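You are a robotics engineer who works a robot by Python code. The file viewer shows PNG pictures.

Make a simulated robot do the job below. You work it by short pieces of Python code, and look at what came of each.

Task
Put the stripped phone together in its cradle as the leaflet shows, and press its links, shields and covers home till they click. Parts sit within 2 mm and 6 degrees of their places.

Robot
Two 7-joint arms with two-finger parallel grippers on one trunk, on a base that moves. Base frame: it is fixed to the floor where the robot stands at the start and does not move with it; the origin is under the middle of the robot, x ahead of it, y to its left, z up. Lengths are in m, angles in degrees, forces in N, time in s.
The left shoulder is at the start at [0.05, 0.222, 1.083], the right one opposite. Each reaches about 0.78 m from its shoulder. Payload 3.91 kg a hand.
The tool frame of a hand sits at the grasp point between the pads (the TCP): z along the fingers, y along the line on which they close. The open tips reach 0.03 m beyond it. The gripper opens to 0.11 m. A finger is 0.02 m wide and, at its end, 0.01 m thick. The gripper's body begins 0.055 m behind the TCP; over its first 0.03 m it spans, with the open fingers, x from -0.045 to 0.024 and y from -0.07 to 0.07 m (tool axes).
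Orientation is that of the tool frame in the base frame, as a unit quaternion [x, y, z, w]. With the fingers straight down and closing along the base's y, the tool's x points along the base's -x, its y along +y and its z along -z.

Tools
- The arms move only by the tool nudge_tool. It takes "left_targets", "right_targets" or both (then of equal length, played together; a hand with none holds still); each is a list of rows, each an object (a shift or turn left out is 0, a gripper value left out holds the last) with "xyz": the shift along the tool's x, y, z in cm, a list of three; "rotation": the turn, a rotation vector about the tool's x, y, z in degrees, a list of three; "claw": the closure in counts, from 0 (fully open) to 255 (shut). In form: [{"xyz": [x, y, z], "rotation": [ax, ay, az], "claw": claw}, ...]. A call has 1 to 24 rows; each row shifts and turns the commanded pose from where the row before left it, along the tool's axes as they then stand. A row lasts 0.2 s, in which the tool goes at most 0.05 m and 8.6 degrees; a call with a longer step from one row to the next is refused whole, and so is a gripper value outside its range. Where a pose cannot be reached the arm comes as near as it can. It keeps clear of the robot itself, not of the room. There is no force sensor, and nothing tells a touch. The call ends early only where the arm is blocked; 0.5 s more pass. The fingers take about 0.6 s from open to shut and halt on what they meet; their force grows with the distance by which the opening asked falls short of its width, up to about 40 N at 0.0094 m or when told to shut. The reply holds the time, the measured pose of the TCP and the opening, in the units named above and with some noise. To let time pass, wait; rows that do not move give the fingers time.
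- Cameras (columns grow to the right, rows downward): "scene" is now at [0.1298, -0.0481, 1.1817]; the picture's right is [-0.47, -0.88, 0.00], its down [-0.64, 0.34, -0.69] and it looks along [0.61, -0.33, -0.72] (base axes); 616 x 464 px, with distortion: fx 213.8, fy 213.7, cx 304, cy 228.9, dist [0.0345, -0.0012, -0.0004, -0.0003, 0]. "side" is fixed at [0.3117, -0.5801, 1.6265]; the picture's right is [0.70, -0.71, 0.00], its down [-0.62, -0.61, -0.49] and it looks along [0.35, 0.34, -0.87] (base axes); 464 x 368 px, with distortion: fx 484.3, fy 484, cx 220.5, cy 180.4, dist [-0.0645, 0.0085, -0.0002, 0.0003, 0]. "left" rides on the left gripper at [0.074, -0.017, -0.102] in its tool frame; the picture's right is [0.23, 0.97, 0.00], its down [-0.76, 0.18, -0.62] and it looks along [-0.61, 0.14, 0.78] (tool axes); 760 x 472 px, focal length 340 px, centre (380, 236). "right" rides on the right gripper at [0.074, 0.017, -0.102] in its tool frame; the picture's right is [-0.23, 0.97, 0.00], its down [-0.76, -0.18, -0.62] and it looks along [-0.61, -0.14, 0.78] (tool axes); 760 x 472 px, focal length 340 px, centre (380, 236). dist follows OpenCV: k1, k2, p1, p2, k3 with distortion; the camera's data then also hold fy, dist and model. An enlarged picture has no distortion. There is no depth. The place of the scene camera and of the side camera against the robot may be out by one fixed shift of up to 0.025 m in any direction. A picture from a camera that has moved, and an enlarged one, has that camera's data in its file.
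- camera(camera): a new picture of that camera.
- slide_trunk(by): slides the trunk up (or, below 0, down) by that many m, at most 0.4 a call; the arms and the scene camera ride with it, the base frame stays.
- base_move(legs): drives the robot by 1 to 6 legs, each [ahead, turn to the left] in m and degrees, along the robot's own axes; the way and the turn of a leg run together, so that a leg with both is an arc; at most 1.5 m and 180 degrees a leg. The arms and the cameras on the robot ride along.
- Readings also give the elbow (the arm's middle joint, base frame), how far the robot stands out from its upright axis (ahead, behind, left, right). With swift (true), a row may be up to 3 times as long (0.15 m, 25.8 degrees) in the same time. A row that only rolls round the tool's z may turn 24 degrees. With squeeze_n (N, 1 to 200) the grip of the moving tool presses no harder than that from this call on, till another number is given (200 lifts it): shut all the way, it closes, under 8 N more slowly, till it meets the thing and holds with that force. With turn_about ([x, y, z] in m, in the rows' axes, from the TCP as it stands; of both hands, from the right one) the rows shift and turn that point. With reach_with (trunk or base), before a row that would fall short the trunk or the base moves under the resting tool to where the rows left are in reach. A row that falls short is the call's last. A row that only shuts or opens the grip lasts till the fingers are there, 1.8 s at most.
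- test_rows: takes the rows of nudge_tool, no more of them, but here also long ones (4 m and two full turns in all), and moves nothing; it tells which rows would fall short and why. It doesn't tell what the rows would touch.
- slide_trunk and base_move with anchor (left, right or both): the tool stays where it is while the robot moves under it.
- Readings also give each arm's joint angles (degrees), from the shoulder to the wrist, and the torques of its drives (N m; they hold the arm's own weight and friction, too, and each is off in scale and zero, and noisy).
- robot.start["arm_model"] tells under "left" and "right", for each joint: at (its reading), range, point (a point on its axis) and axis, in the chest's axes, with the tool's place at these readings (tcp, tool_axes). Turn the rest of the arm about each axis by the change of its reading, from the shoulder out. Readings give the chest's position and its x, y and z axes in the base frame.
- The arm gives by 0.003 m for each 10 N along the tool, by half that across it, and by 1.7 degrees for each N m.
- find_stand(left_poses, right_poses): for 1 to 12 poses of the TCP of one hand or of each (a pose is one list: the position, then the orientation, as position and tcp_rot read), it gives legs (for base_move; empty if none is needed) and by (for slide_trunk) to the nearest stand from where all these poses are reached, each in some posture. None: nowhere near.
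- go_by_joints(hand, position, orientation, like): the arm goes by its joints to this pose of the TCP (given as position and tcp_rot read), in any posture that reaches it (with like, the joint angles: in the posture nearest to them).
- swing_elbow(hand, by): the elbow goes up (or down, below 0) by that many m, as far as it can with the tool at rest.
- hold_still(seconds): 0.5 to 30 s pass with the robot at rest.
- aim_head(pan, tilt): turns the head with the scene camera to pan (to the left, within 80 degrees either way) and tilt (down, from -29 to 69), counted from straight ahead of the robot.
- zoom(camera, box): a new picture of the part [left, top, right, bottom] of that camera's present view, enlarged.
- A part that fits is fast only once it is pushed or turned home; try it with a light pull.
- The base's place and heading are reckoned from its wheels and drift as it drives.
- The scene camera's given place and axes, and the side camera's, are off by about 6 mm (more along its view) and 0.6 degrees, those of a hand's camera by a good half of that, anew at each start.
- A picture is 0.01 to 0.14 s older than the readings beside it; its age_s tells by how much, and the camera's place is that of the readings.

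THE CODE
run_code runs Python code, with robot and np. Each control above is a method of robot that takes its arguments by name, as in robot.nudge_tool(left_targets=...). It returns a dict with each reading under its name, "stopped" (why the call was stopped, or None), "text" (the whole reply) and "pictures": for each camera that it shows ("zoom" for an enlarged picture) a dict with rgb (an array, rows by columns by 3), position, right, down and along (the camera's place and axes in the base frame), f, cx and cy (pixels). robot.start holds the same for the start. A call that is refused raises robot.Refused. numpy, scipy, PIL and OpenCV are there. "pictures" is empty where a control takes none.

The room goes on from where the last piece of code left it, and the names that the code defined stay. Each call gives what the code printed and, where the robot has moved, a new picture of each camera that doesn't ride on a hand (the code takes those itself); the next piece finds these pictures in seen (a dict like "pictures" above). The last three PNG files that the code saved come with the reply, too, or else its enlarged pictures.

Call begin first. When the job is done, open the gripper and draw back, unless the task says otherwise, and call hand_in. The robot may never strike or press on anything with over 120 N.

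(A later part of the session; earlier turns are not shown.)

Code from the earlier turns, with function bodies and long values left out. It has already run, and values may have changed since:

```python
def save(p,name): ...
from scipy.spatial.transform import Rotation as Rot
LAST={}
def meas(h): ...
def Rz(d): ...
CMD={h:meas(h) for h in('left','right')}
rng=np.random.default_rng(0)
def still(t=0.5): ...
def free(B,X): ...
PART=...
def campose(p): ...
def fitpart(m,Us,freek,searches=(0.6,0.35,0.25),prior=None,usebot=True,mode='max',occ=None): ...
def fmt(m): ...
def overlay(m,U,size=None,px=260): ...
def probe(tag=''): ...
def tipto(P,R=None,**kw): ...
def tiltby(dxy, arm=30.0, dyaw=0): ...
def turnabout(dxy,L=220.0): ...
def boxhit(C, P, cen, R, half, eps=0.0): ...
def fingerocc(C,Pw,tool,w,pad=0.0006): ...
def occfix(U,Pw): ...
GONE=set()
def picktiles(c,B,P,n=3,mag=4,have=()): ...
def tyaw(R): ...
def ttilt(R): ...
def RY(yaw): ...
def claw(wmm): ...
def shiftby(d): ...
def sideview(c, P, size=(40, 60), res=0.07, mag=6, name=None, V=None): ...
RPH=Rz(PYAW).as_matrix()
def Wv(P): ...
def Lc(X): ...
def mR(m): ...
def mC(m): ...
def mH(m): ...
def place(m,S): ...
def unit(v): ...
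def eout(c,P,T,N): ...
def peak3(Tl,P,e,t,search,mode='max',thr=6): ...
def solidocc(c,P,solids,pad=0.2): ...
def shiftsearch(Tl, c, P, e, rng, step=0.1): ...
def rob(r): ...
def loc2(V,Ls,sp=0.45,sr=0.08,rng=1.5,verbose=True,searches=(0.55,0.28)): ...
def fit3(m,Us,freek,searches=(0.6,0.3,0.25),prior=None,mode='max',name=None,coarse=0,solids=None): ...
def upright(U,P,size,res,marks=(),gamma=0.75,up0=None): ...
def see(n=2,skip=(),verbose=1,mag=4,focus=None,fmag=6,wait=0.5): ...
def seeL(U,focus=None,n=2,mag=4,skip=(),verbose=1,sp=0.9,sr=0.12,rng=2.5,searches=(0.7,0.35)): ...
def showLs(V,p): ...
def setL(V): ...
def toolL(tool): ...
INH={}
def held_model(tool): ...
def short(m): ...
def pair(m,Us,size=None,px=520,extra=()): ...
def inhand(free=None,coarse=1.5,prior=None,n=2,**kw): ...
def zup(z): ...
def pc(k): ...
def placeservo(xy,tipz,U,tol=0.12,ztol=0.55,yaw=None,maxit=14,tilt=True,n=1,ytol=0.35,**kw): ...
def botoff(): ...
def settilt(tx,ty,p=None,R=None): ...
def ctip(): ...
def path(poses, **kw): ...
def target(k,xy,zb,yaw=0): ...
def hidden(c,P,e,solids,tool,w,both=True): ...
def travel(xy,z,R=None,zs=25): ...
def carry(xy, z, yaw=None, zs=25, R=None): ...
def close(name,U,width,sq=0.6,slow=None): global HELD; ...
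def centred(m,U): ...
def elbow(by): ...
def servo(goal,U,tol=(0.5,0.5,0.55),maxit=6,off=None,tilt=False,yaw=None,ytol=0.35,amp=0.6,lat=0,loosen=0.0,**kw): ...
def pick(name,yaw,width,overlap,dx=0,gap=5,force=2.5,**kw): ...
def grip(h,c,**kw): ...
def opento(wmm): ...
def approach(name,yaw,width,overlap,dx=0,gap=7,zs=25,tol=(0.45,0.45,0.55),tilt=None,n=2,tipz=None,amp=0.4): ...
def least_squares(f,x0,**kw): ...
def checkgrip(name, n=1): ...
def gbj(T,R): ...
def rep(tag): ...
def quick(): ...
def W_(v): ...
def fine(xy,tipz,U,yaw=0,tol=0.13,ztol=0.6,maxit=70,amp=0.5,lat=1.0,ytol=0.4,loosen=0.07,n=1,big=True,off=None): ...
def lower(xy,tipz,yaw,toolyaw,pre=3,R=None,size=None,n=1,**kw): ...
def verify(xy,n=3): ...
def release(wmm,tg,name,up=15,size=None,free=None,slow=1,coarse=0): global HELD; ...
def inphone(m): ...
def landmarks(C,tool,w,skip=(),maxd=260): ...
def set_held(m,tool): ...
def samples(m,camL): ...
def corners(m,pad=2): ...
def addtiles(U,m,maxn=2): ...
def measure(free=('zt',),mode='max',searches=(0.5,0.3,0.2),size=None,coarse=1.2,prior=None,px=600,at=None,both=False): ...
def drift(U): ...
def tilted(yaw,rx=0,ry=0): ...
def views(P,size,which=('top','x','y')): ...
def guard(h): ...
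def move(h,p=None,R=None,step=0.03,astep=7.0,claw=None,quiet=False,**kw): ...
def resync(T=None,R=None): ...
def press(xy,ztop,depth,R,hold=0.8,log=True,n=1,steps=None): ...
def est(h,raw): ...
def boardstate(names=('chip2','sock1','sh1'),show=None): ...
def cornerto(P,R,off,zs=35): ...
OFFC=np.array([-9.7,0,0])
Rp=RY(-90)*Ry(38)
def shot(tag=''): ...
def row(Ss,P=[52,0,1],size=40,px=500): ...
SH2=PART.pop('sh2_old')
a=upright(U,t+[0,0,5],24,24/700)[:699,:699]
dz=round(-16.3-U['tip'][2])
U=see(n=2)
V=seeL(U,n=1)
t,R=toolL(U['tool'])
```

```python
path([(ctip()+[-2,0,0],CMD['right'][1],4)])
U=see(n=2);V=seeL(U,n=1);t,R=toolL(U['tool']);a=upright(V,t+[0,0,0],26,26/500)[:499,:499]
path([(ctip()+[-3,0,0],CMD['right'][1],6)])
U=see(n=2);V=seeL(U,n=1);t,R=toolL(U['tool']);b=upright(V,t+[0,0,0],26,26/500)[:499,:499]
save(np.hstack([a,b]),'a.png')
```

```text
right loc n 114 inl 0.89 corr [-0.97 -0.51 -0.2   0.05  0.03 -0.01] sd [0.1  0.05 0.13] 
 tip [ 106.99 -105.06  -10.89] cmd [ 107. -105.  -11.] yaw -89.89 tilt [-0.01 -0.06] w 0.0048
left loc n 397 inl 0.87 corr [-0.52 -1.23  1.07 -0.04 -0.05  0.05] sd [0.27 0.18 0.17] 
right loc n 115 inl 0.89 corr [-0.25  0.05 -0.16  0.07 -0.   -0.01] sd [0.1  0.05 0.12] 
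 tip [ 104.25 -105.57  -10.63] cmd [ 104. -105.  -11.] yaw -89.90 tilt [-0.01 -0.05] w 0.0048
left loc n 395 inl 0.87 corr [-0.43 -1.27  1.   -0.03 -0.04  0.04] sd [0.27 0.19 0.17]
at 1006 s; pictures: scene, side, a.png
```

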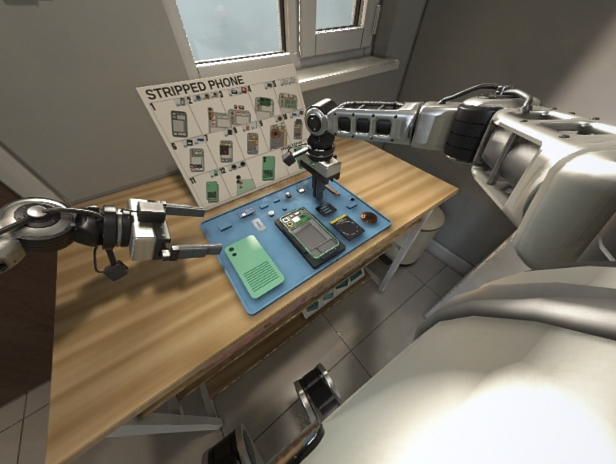

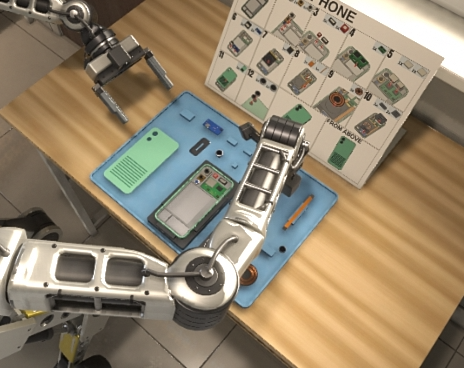

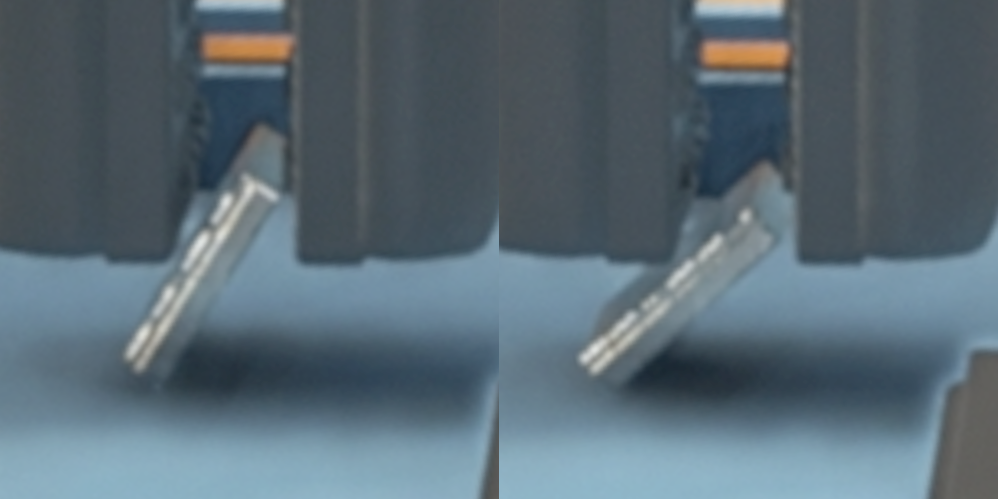

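```python
path([(ctip()+[0,0,-1],CMD['right'][1],2),(ctip()+[-5,0,-1],CMD['right'][1],8)]);still(0.5)
zup(20);opento(110)
PART['sh2']=dict(SH2,x=105,y=-105.5,yaw=0,zt=-14.5)
Us=views([105,-105.5,-14.5],(22,22),which=('top','x','y'))
f=fit3(PART['sh2'],Us,['x','y','zt','yaw'],name='sh2',coarse=2.5,searches=(0.9,0.4,0.25));print(short(f))
save(pair(f,Us,px=400),'a.png')
```

```text
time_s: 1014.6
left_position: [0.6371, -0.0245, 0.8481]
left_tcp_rot: [0.619, 0.618, -0.343, 0.342]
left_width: 0.1099
left_joint angles: [74.0, 31.8, -92.3, 87.3, -53.0, 36.8, 117.1]
left_joint torques: [10.72, -0.28, 7.34, 0.56, 0.51, -0.51, 0.03]
left_elbow: [0.4681, 0.3627, 1.0099]
right_position: [0.7078, -0.3594, 0.8357]
right_tcp_rot: [0.021, 0.98, -0.007, -0.196]
right_width: 0.1095
right_
Traceback (most recent call last):
  File "code52", line 12, in travel
    tipto([xy[0],xy[1],max(zs,z)],R)
    ~~~~~^^^^^^^^^^^^^^^^^^^^^^^^^^^
  File "code36", line 8, in tipto
    return move('right',WL(np.array(P,float))-R.apply([0,0,0.03]),R,quiet=True,**kw)
  File "code86", line 19, in move
    CMD[h]=(p,R);guard(h);return r
                 ~~~~~^^^
  File "code86", line 8, in guard
    print(LAST['text'][:400]);raise RuntimeError('off command by %.1f mm %.1f deg'%(d*1e3,a))
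                              ^^^^^^^^^^^^^^^^^^^^^^^^^^^^^^^^^^^^^^^^^^^^^^^^^^^^^^^^^^^^^^^
RuntimeError: off command by 4.6 mm 6.4 deg
at 1015 s; pictures: scene, side
```

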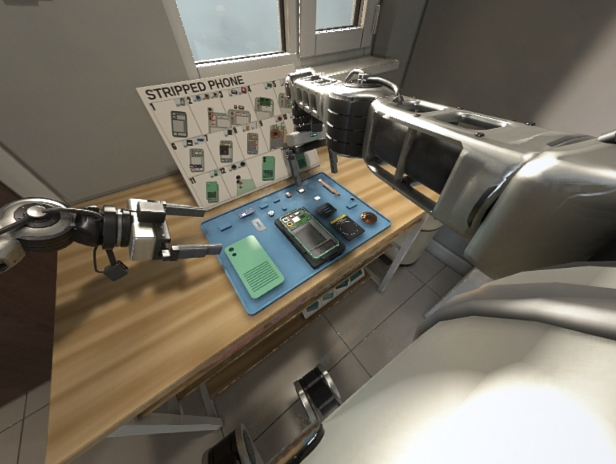

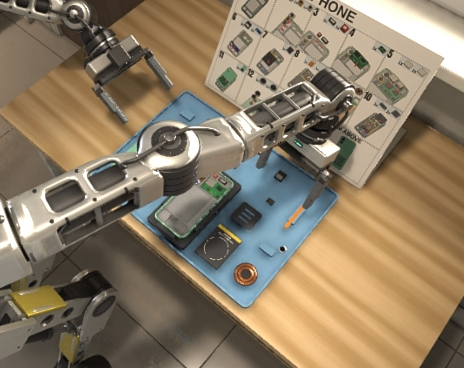

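```python
CMD['right']=meas('right')
resync([100,-105,55],RY(0))
Us=views([105,-105.5,-14.5],(22,22),which=('x','y'))
f=fit3(PART['sh2'],Us,['x','y','zt','yaw'],name='sh2',coarse=2.5,searches=(0.9,0.4,0.25));print(short(f))
save(pair(f,Us,px=500),'a.png');print(LAST['right_joint angles'])
```

```text
resync [82.2, 54.3, -85.8, 79.0, 86.1, -87.2, 20.6] None
right loc n 171 inl 0.88 corr [ 0.18  0.2  -0.02  0.06 -0.11  0.16] sd [0.07 0.06 0.11] 
 tip [ 109.58 -104.49   35.19] cmd [ 110.  -105.5   35. ] yaw 0.21 tilt [-0.03  0.13] w 0.1095
right loc n 125 inl 0.89 corr [ 0.08  0.49 -0.3   0.13  0.03 -0.01] sd [0.09 0.07 0.13] 
 tip [ 104.87 -109.73   35.88] cmd [ 105.  -110.5   35. ] yaw -90.02 tilt [-0.02  0.12] w 0.1095
left loc n 401 inl 0.87 corr [-0.56 -1.19  1.06 -0.04 -0.05  0.06] sd [0.25 0.17 0.17] 
x=105.13 y=-105.48 zt=-14.58 yaw=-0.06 zb=-16.98 n[19, 22, 22] inl[19, 21, 17] sd[0.03, 0.04, 0.04, 0.35]
[79.3, 53.2, -84.4, 76.2, 84.5, -85.5, 108.9]
at 1022 s; pictures: scene, side, a.png
```

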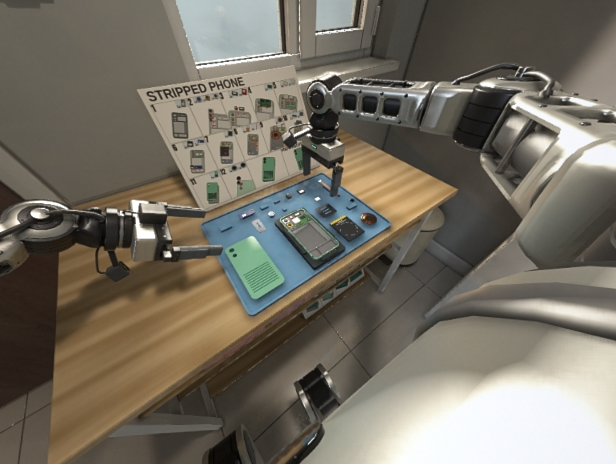

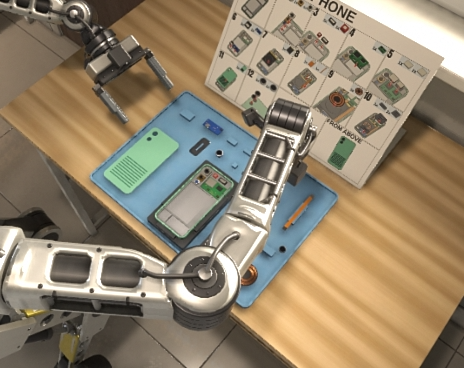

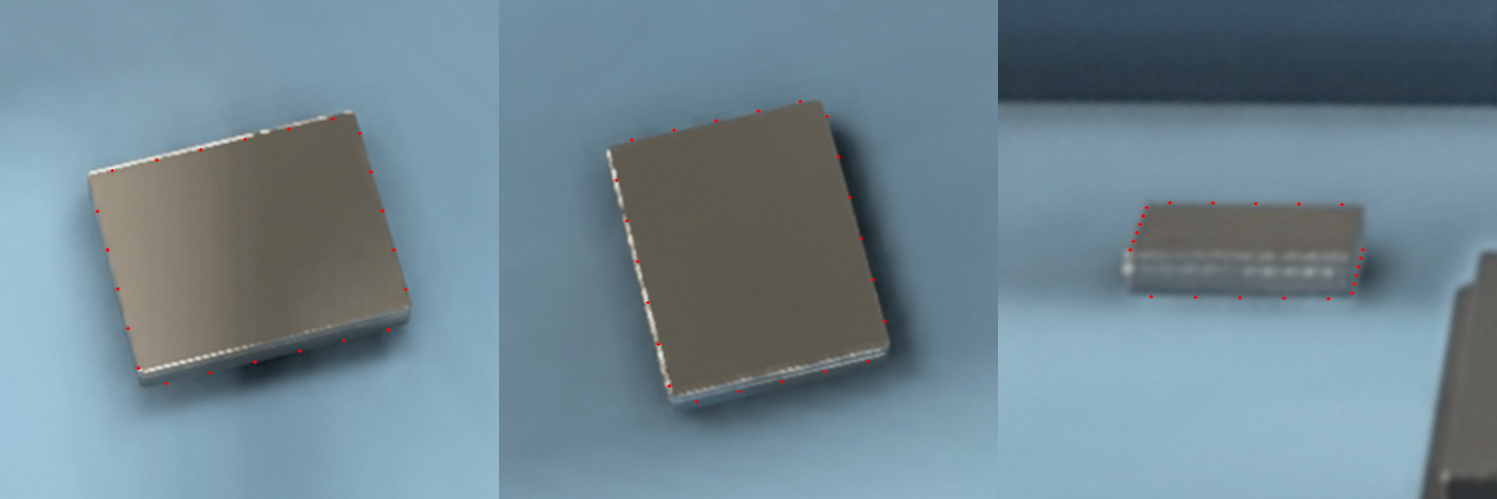

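```python
PART['sh2'].update(x=f['x'],y=f['y'],yaw=0,zt=-14.5)
xy=np.array([f['x'],f['y']])
opento(16);travel(xy,-5,RY(-90));U=see(n=2)
U=servo([*xy,-12.3],U,tol=(0.5,0.5,0.8),yaw=-90,n=2)
def servo_low(xy,z,U,tolxy,ztol=0.35,yaw=None,maxit=25,n=2,up=2,off=(0,0,0)):
    # retry from above so that the tips never push down on anything for long
    Rb=CMD['right'][1];bias=[];tolxy=np.broadcast_to(tolxy,2)
    for it in range(maxit):
        t,R=toolL(U['tool']);e=np.r_[xy,z]-(t+R@np.array(off,float));ey=0 if yaw is None else (yaw-tyaw(U['tool'][1])+180)%360-180
        U['ok']=bool((np.abs(e[:2])<=tolxy).all() and abs(e[2])<=ztol and abs(ey)<0.45)
        if U['ok']: break
        bias.append(ctip()+e);T=np.mean(bias[-6:],0)
        if abs(ey)>0.45: Rb=Rz(ey*0.6)*Rb
        w=lambda s:Rot.from_rotvec(RPH@np.radians([*(rng.uniform(-1,1,2)*0.4*s),0]))*Rb;R1=w(1)
        a=rng.uniform(0,2*np.pi);q=np.array([np.cos(a),np.sin(a),0])*0.6
        path([(T+q+[0,0,up],w(3),1),(T+[0,0,up],R1,1),(T+[0,0,up],R1,1),(T,R1,2)]);U=see(n=n,verbose=0)
    print('  low',it,U['ok'],'err',e.round(2),'yawerr %.2f'%ey,'tip',U['tip'].round(2),'tilt',ttilt(U['tool'][1]).round(1),'inl %.2f'%U['inl'],'sd',U['sd'].round(2));return U
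U=servo_low(xy,-16.3,U,(0.2,0.5),ztol=0.3,yaw=-90)
if U['ok']:
    grip('right',claw(11.75-0.9),squeeze_n=1);still(1.5)
    HELD='sh2';set_held(centred(PART['sh2'],U),U['tool'])
    U=see(n=2);V=seeL(U,n=1);print(LAST['right_width'])
    save(pair(held_model(U['tool']),[U,V],size=26,px=700),'a.png')
```

```text
right loc n 117 inl 0.90 corr [-0.38  0.41 -0.48  0.12 -0.03 -0.01] sd [0.1  0.05 0.13] 
 tip [ 104.49 -105.12   -4.67] cmd [ 105.13 -105.48   -5.  ] yaw -90.02 tilt [0.03 0.13] w 0.0159
  servo 2 ok err [-0.47 -0.1  -0.21] yawerr -0.01 tip [ 105.6  -105.38  -12.09] tilt [0.  0.1] n 117 inl 0.88 sd [0.09 0.05 0.13] 
  low 12 True err [ 0.16 -0.47 -0.05] yawerr -0.08 tip [ 104.97 -105.01  -16.25] tilt [0.2 0.4] inl 0.89 sd [0.09 0.05 0.12]
right loc n 116 inl 0.89 corr [-0.68  0.22  0.24  0.1   0.04  0.01] sd [0.09 0.05 0.12] 
 tip [ 105.01 -104.9   -16.15] cmd [ 106.07 -105.54  -16.74] yaw -89.91 tilt [0.16 0.36] w 0.0205
left loc n 400 inl 0.86 corr [-0.55 -1.13  1.04 -0.03 -0.05  0.06] sd [0.26 0.18 0.17] 
0.0205
at 1053 s; pictures: scene, side, a.png
```

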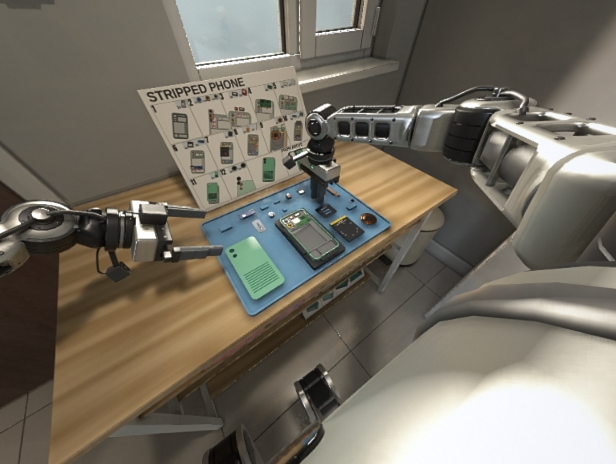

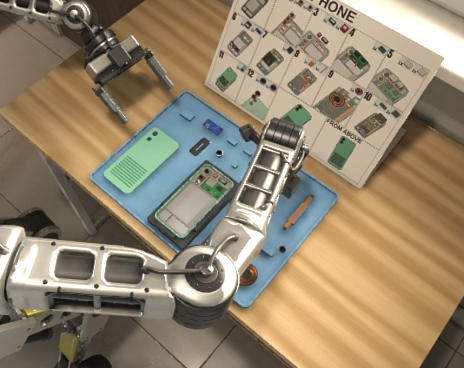

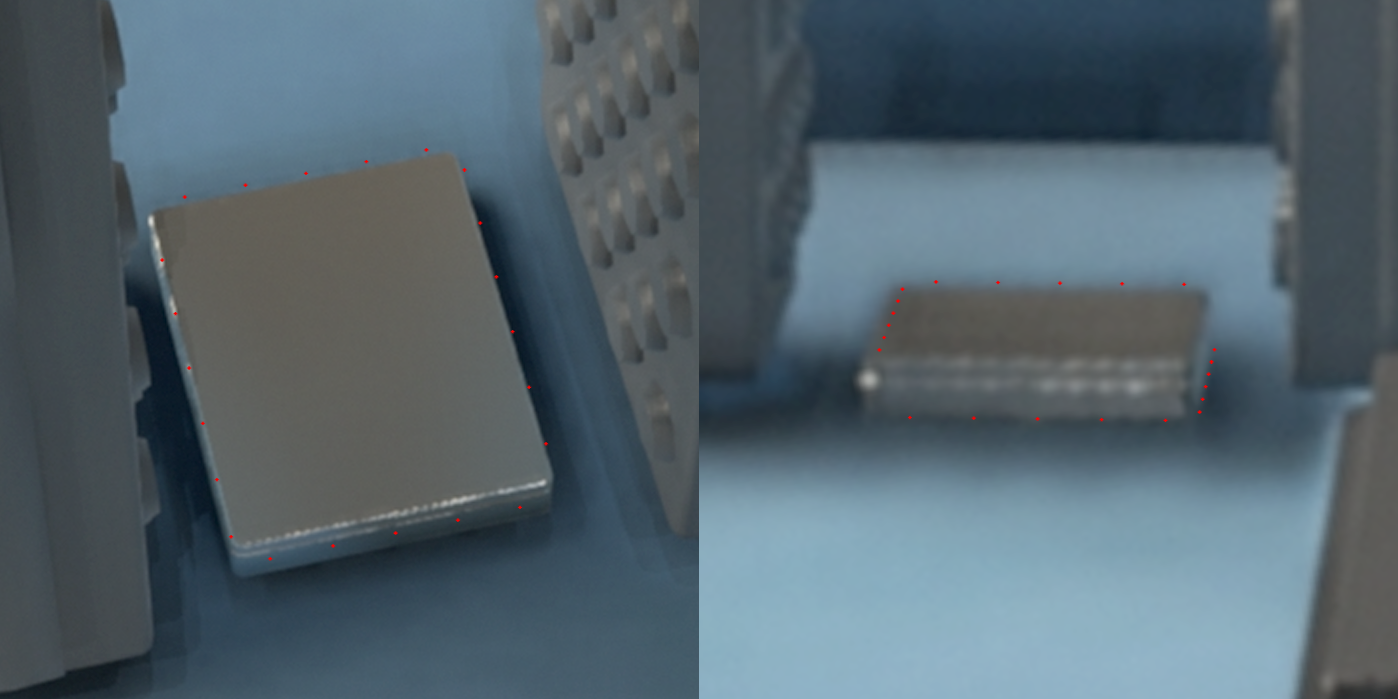

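```python
opento(15);still(0.5);print(LAST['right_width'])
opento(11.2);still(0.8);print(LAST['right_width'],claw(11.2))
U=see(n=2);V=seeL(U,n=1);print(LAST['right_width'])
save(pair(held_model(U['tool']),[U,V],size=26,px=700),'a.png')
```

```text
0.0149
0.0118 229
right loc n 113 inl 0.88 corr [-0.68  0.24  0.23  0.09  0.04  0.  ] sd [0.09 0.05 0.12] 
 tip [ 105.   -104.93  -16.15] cmd [ 106.07 -105.54  -16.74] yaw -89.91 tilt [0.16 0.36] w 0.0118
left loc n 401 inl 0.88 corr [-0.49 -1.11  1.15 -0.03 -0.05  0.05] sd [0.26 0.18 0.17] 
0.0118
at 1055 s; pictures: scene, side, a.png
```

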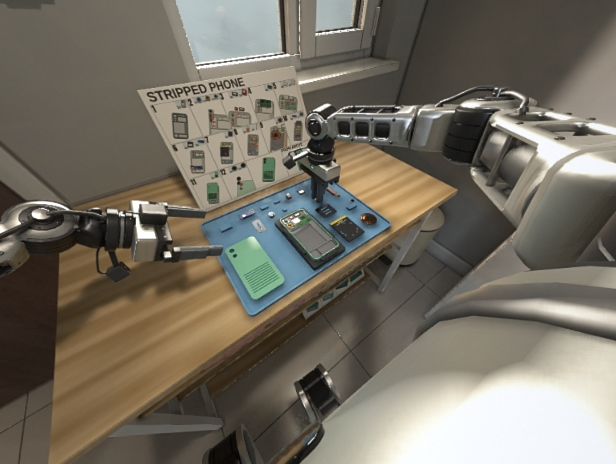

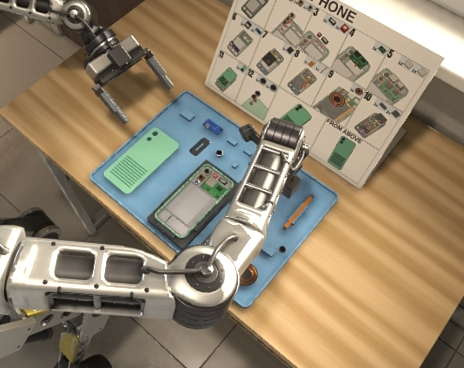

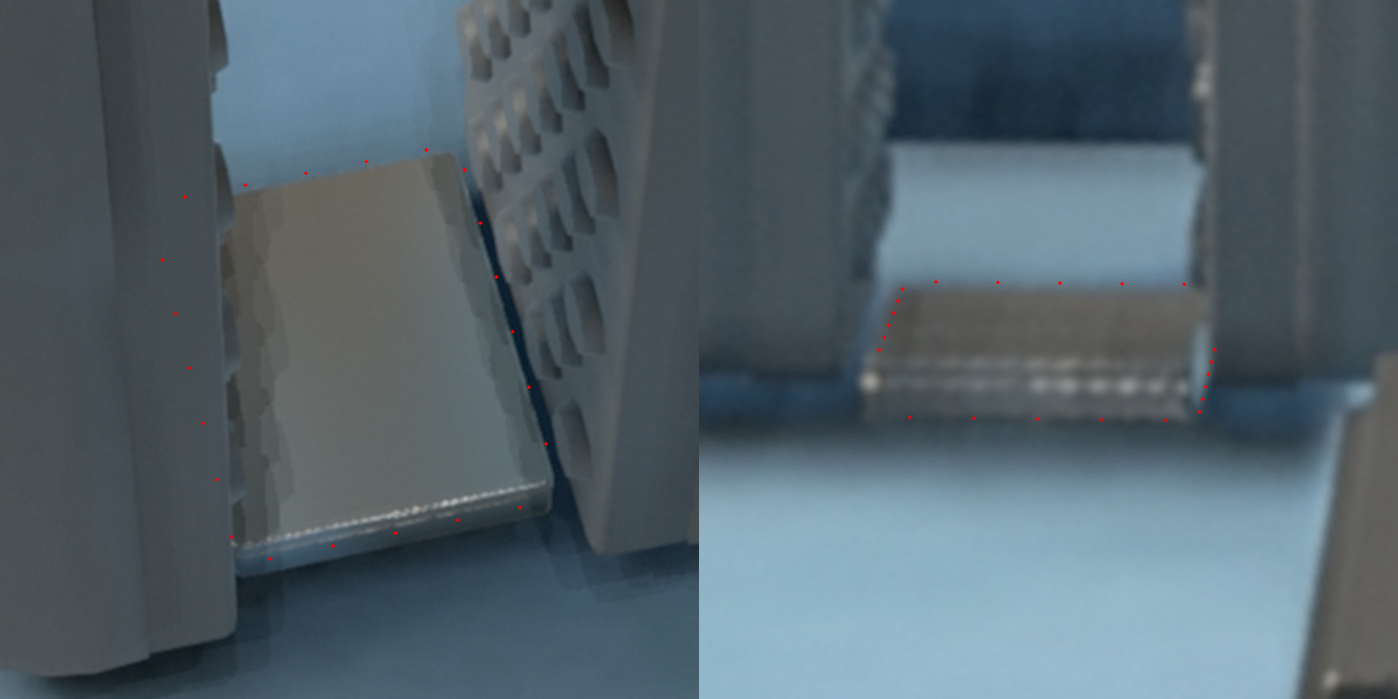

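```python
zup(-8);U=see(n=1,verbose=0);save(pair(held_model(U['tool']),[U],size=26,px=500),'b.png');print(LAST['right_width'])
U,V,f=measure(['zt','rx','ry'],at=(55,-15,26,-90),both=True);print(LAST['right_width'])
```

```text
0.0118
right loc n 304 inl 0.95 corr [-0.08 -0.46  0.67 -0.03  0.06 -0.1 ] sd [0.02 0.03 0.08] 
 tip [ 52.4  -15.12  24.84] cmd [ 55.05 -14.53  26.  ] yaw -90.05 tilt [-0.01 -0.2 ] w 0.0118
left loc n 355 inl 0.97 corr [ 0.02 -0.61  1.56  0.02 -0.06 -0.03] sd [0.27 0.31 0.24] 
pred x=52.35 y=-15.58 zt=26.59 yaw=-0.14 rx=-0.56 ry=0.17 zb=24.19
fit  x=52.44 y=-15.35 zt=25.98 yaw=-0.14 rx=-0.55 ry=0.34 zb=23.58 n[11, 13] inl[9, 11] sd[0.05, 0.07, 0.04, 0.33, 0.66] t=2.40 sticks out 1.25
0.0118
at 1060 s; pictures: scene, side, b.png, a.png
```

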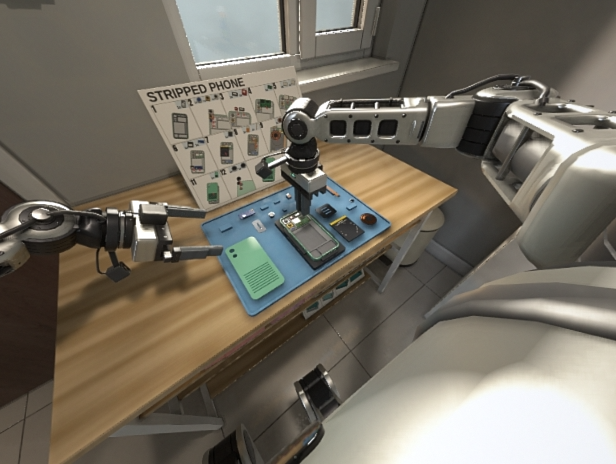

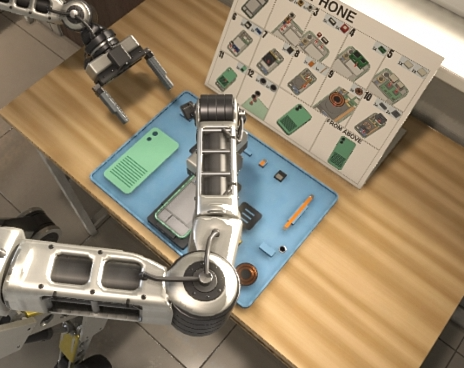

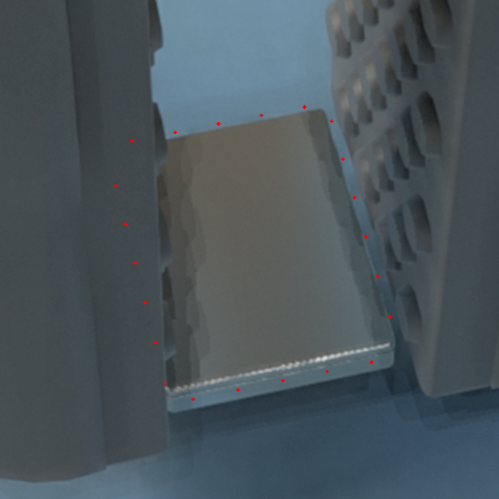

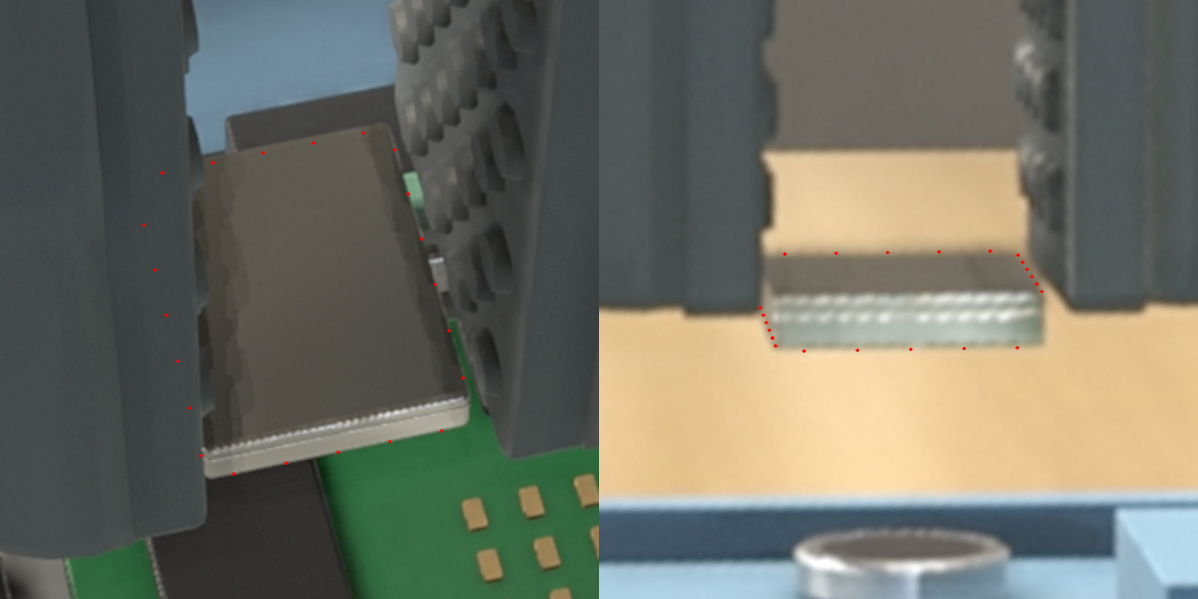

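```python
f['y']-=0.06;set_held(f,U['tool']);print(INH['off'])
resync([55,-15,26],RY(-90))
xy=np.array([PART['chip2']['x'],PART['chip2']['y']])
U=lower(xy,2.95,0,-90,n=2,tol=0.13,ztol=0.42,ytol=0.6,pre=3,size=30)
U,e=verify(xy)
V=seeL(U,n=1);save(pair(held_model(U['tool']),[U,V],size=28,px=700),'a.png')
```

```text
[-0.2878  0.0408  0.0524]
resync [76.7, 53.5, -85.3, 97.9, 81.2, -85.2, 130.4] None
  servo 1 ok err [-0.07 -0.29 -0.39] yawerr 0.10 tip [ 55.31 -14.67   6.34] tilt [ 0.  -0.2] n 273 inl 0.95 sd [0.02 0.03 0.08] 
  fine 26 ok err [ 0.07 -0.01  0.21] yawerr 0.18 tip [ 55.17 -14.95   2.74] tilt [ 0.1 -0.5] n 273 inl 0.94 sd [0.02 0.03 0.07] 
now x=55.22 y=-15.24 zt=3.89 yaw=-0.18 rx=-0.81 ry=0.27 zb=1.49 | drift along y -0.08 n[9] inl[4] sd[0.07]
verify err [ 0.05 -0.03] bottom z 1.47 sd [0.02 0.03 0.06]
left loc n 331 inl 0.95 corr [-0.03 -0.64  1.59  0.02 -0.05 -0.02] sd [0.28 0.32 0.23]
at 1104 s; pictures: scene, side, a.png
```

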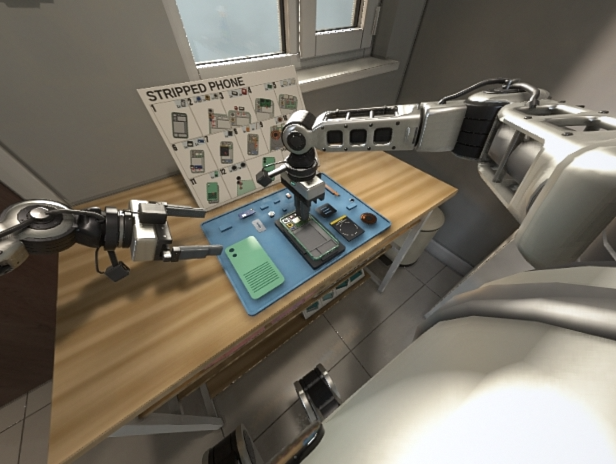

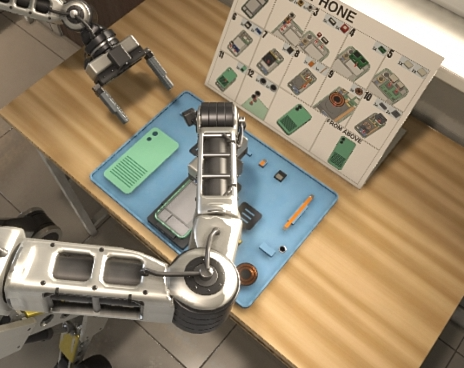

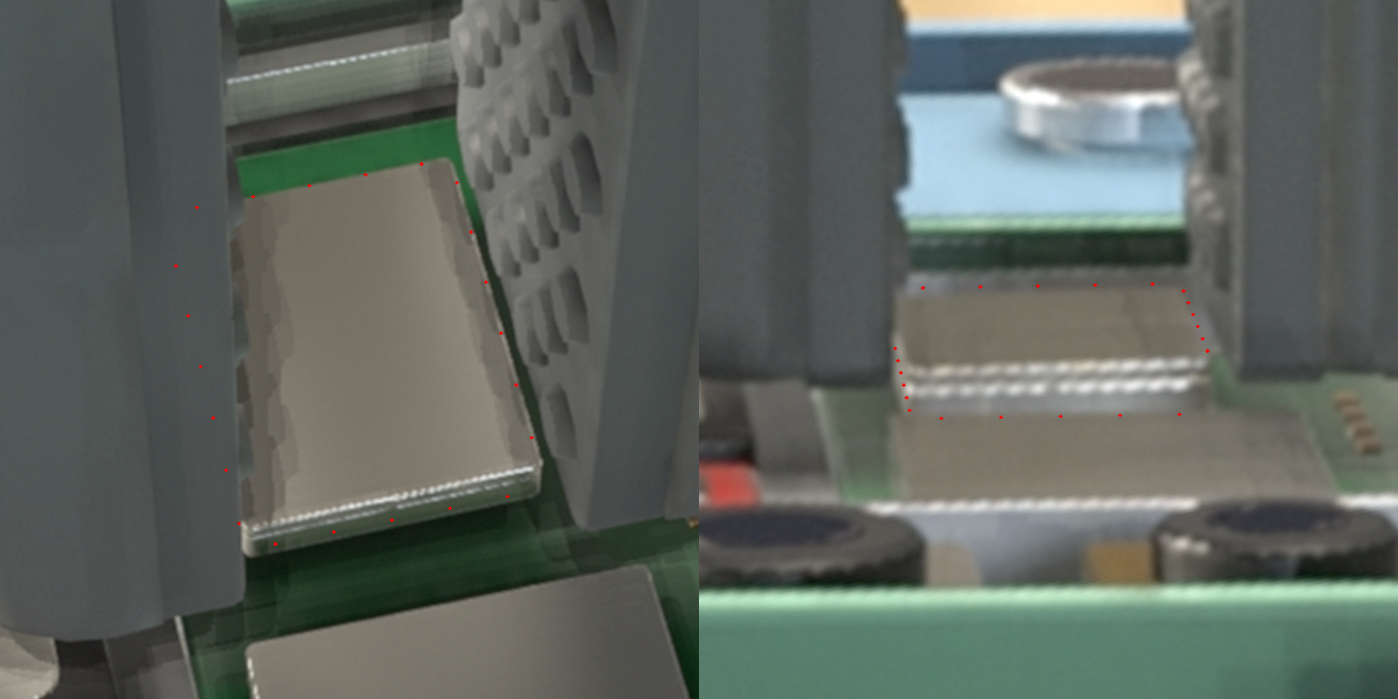

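```python
tg=target('sh2',xy,0.12,0)
U,V,f=release(16,tg,'sh2',free=['x','y','zt','yaw','rx','ry'],size=30)
```

```text
right loc n 294 inl 0.95 corr [-0.44 -0.55  0.23 -0.02  0.02 -0.13] sd [0.02 0.03 0.07] 
 tip [ 54.62 -15.77  17.79] cmd [ 55.79 -14.82  17.75] yaw -90.11 tilt [ 0.06 -0.49] w 0.0156
left loc n 364 inl 0.96 corr [-0.11 -0.71  1.61  0.03 -0.05 -0.  ] sd [0.28 0.31 0.22] 
target x=55.28 y=-15.26 zt=2.52 yaw=0.00 rx=0.00 ry=0.00 zb=0.12 
fit    x=55.12 y=-15.56 zt=2.58 yaw=-0.02 rx=2.10 ry=-0.22 zb=0.18 n[17, 13] inl[15, 9] sd[0.06, 0.1, 0.15, 0.56, 0.94, 0.86]
at 1106 s; pictures: scene, side, a.png
```

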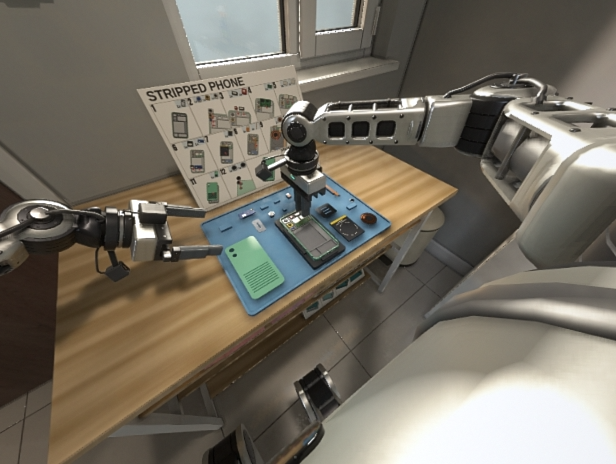

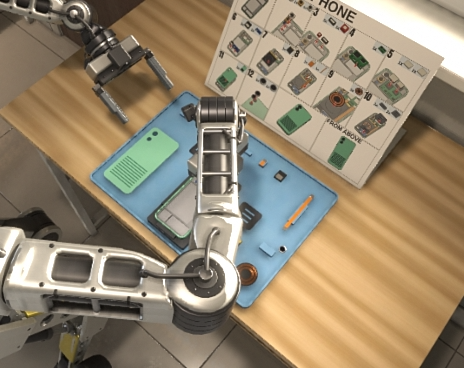

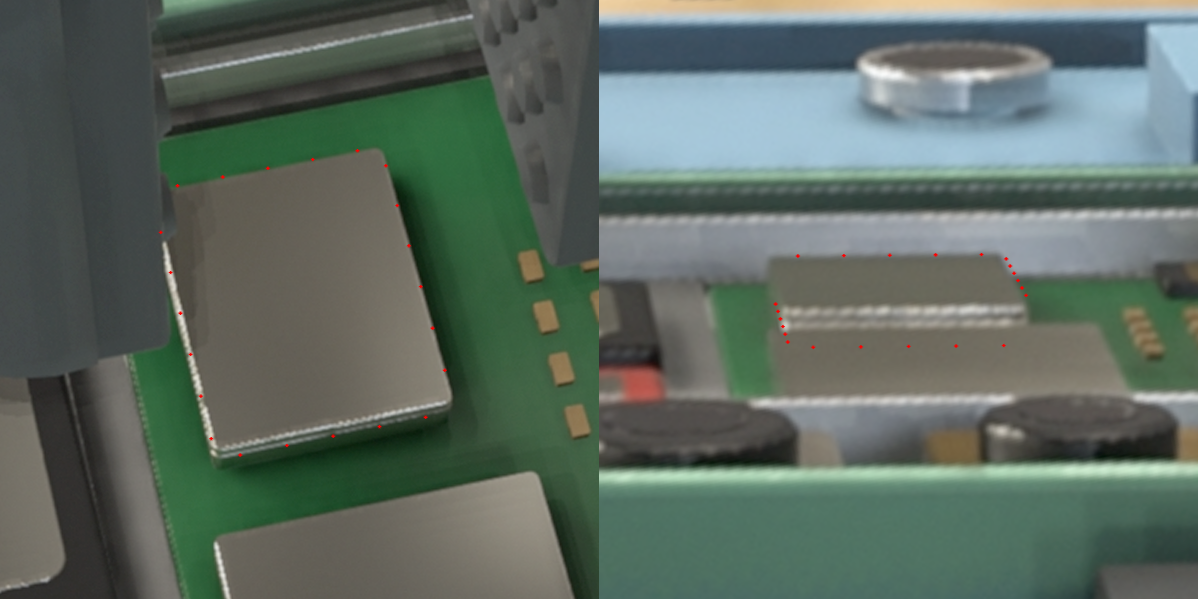

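```python
zup(30);opento(110)
Us=views([55.2,-15.3,2],(20,22),which=('top','x','y'))
f=fit3(tg,Us,['x','y','zt','yaw','rx','ry'],name='sh2',searches=(0.6,0.3));print(short(f))
g=fit3(PART['sh1'],Us,['x','y','zt','yaw','rx','ry'],name='sh1',searches=(0.6,0.3));print(short(g))
save(pair(f,Us,px=400,size=24),'a.png')
```

```text
right loc n 277 inl 0.88 corr [-0.14 -0.2   1.18 -0.    0.01 -0.09] sd [0.04 0.05 0.09] 
 tip [ 77.31 -27.34  35.08] cmd [ 77.2 -27.3  35. ] yaw -0.11 tilt [-23.32   0.16] w 0.1095
right loc n 274 inl 0.94 corr [-0.16  0.42  0.64  0.02 -0.06 -0.08] sd [0.04 0.04 0.05] 
 tip [ 60.56 -14.28  34.94] cmd [ 60.2 -15.3  35. ] yaw -0.02 tilt [-0.02 -0.13] w 0.1095
right loc n 348 inl 0.93 corr [-0.4   0.5   0.55  0.02  0.01 -0.12] sd [0.02 0.03 0.06] 
 tip [ 54.69 -19.91  35.4 ] cmd [ 55.2 -20.3  35. ] yaw -90.10 tilt [ 0.07 -0.03] w 0.1095
left loc n 365 inl 0.96 corr [-0.06 -0.77  1.61  0.03 -0.05  0.  ] sd [0.28 0.3  0.22] 
x=55.26 y=-15.30 zt=2.91 yaw=0.02 rx=3.77 ry=-1.21 zb=0.51 n[22, 22, 22, 15] inl[22, 11, 16, 7] sd[0.03, 0.03, 0.08, 0.31, 0.68, 0.89]
x=54.33 y=5.67 zt=2.93 yaw=-0.03 rx=-0.62 ry=1.39 zb=0.48 n[30, 30, 30, 15] inl[22, 22, 17, 10] sd[0.02, 0.02, 0.06, 0.21, 0.51, 0.66]
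at 1117 s; pictures: scene, side, a.png
```

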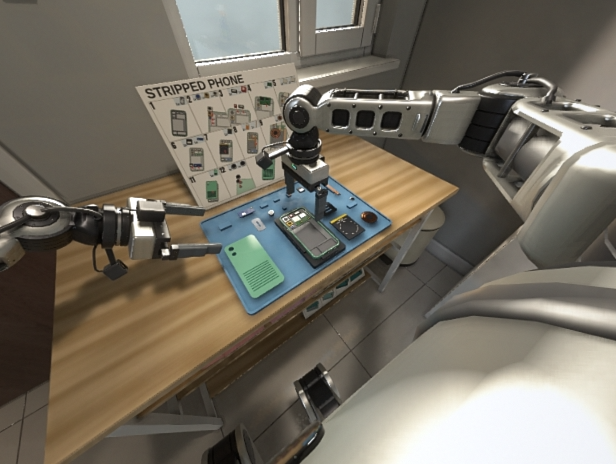

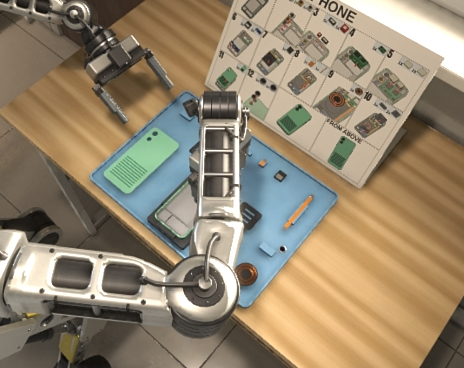

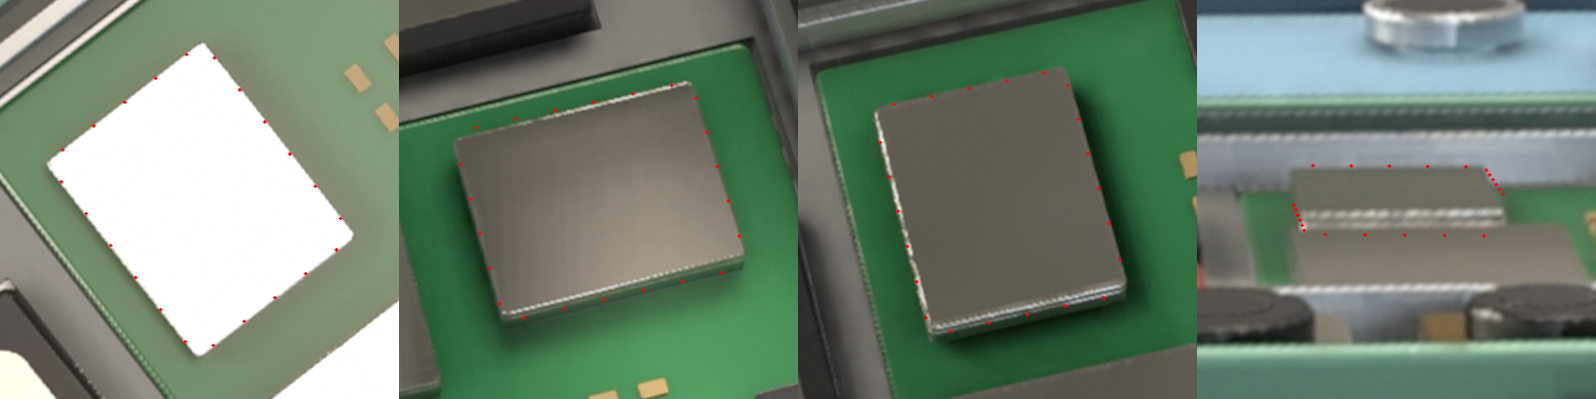

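```python
PART['sh2']=dict(tg,x=55.26,y=-15.3)
U=press([55.26,-15.3],2.52,6,RY(-90),steps=[0,2,4,6.2])
zup(30);st=boardstate(('sock1','sock2','sh1','sh2'))
```

```text
servo 1 ok err [-0.31 -0.19  0.38] yawerr 0.00 tip [ 55.57 -15.11   4.14] tilt [ 0.  -0.1] n 276 inl 0.93 sd [0.02 0.03 0.07] 
  over 0.0 tip [ 54.84 -14.56   2.33] F~-0.6 dtq [-0.4  0.2 -0.1  0. ] inl 0.93
  over 2.0 tip [ 54.93 -14.65   1.97] F~4.8 dtq [-1.3 -0.6 -0.9 -0.1] inl 0.93
  over 4.0 tip [ 54.95 -14.6    1.89] F~11.2 dtq [-2.8 -0.8 -1.8 -0.2] inl 0.93
  over 6.2 tip [ 54.99 -14.58   1.92] F~18.6 dtq [-4.  -1.2 -2.6 -0.5] inl 0.92
right loc n 274 inl 0.93 corr [-0.08  0.01 -0.13 -0.   -0.01 -0.01] sd [0.04 0.05 0.07] 
 tip [ 71.04 -16.95  34.05] cmd [ 71.  -17.6  35. ] yaw 0.14 tilt [-23.33   0.01] w 0.1098
left loc n 368 inl 0.97 corr [ 0.07 -0.74  1.46  0.02 -0.06 -0.05] sd [0.28 0.32 0.22] 
  sock1 x=39.33 y=0.64 zt=1.07 yaw=0.19 rx=0.00 ry=0.00 zb=0.15 n[16] inl[16] sd[0.05, 0.04, 1.32]
  sock2 x=39.35 y=-23.78 zt=1.04 yaw=-0.24 rx=0.00 ry=0.00 zb=0.20 n[16] inl[16] sd[0.05, 0.05, 1.31]
  sh1 x=54.24 y=5.66 zt=2.55 yaw=0.05 rx=0.00 ry=0.00 zb=0.10 n[29] inl[22] sd[0.04, 0.04, 0.37]
  sh2 x=55.31 y=-15.36 zt=2.52 yaw=0.32 rx=0.00 ry=0.00 zb=0.12 n[22] inl[16] sd[0.05, 0.04, 0.51]
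at 1139 s; pictures: scene, side, a.png
```

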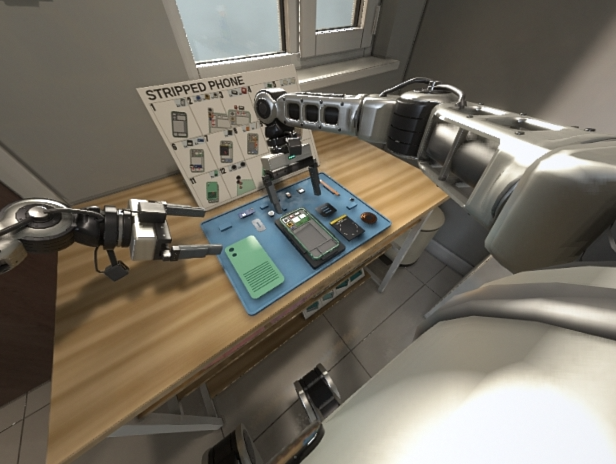

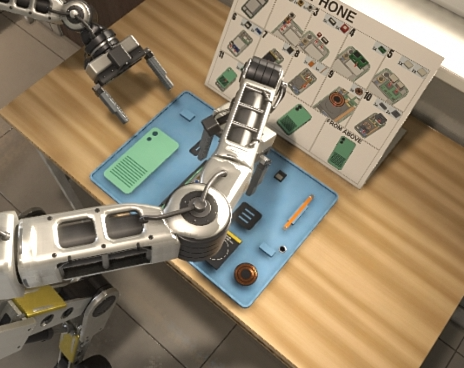

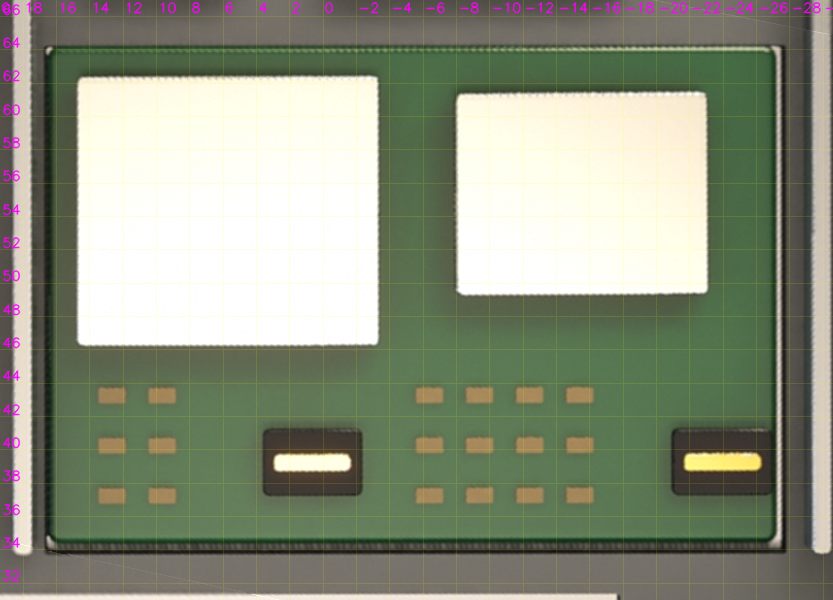

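```python
for k in st: PART[k].update(x=st[k]['x'],y=st[k]['y'])
GONE.add('sh2')
opento(15.2)
P=np.array([55.3,-20.8,1.2])
cornerto(P+[0,0,6],Rp,OFFC);U=see(n=2)
U=servo(P+[0,0,3],U,tol=(0.5,0.5,0.6),off=OFFC,n=2,maxit=6)
U=servo_low(P[:2],P[2],U,(0.25,0.4),ztol=0.3,off=OFFC,maxit=30)
def shot(tag='',P=[55,-15,1.5]):
    U=see(n=2,verbose=0,focus=P);V=seeL(U,focus=P,n=1,verbose=0)
    t,R=toolL(U['tool']);print(tag,'corner',(t+R@np.array(OFFC)).round(2),'w',LAST['right_width'],'inl',round(U['inl'],2));return U,V
S0=shot('open');save(row([S0],[52,-15,1]),'a.png')
```

```text
right loc n 310 inl 0.96 corr [-0.43 -0.71  0.54 -0.    0.17 -0.1 ] sd [0.02 0.03 0.07] 
 tip [ 54.19 -13.52  13.27] cmd [ 55.3  -13.16  13.17] yaw -90.12 tilt [-0.06 35.42] w 0.0149
  servo 5 ok err [ 0.44 -0.25 -0.01] yawerr 0.00 tip [ 54.86 -12.97  10.26] tilt [ 0.2 35.7] n 305 inl 0.95 sd [0.02 0.03 0.07] 
  low 3 True err [-0.21 -0.39  0.24] yawerr 0.00 tip [ 55.45 -12.8    6.97] tilt [ 0.6 35.5] inl 0.96 sd [0.02 0.03 0.07]
open corner [ 55.55 -20.3    1.08] w 0.0149 inl 0.96
at 1157 s; pictures: scene, side, a.png
```

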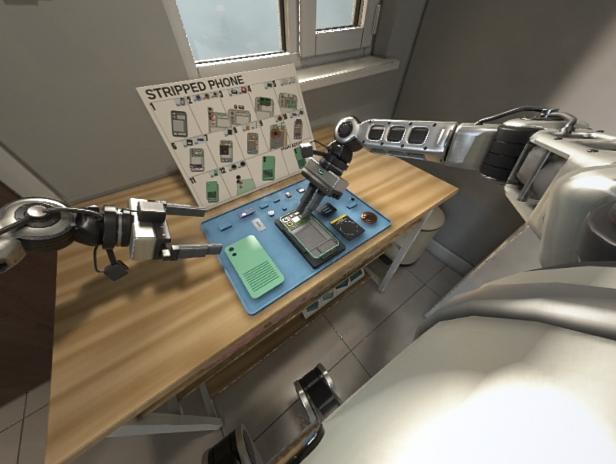

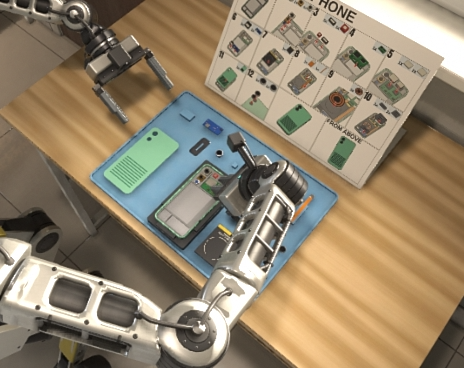

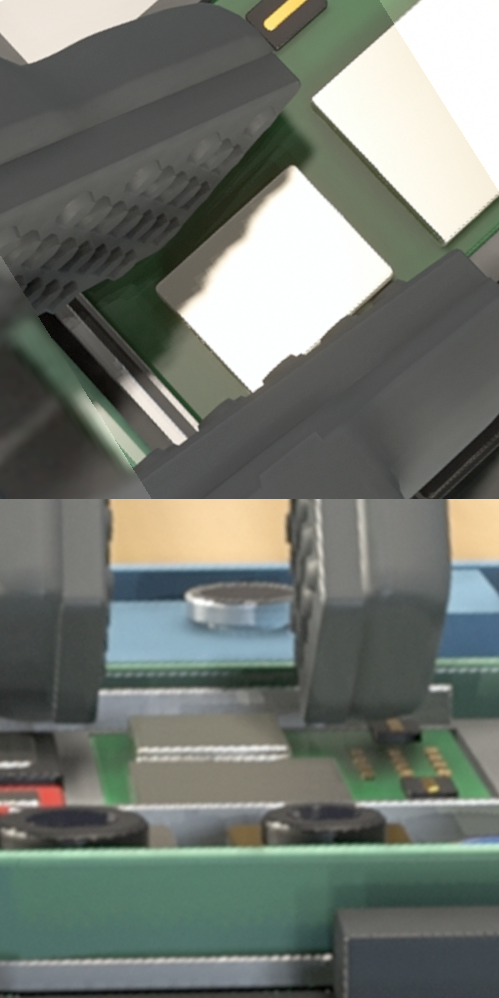

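```python
opento(11.1);still(0.6)
S1=shot('closed')
Ss=[S1]
if LAST['right_width']>0.0115:
    z0=S1[0]['tip'][2]
    for i in range(2):
        path([(ctip()+[0,0,1],CMD['right'][1],2)]);S2=shot('lift');Ss.append(S2)
        if S2[0]['tip'][2]-z0>0.7: break
save(row(Ss,[52,-15,1],size=34,px=520),'a.png')
```

```text
closed corner [ 55.29 -20.33   1.17] w 0.0116 inl 0.92
lift corner [ 55.34 -20.23   2.2 ] w 0.0116 inl 0.91
at 1160 s; pictures: scene, side, a.png
```

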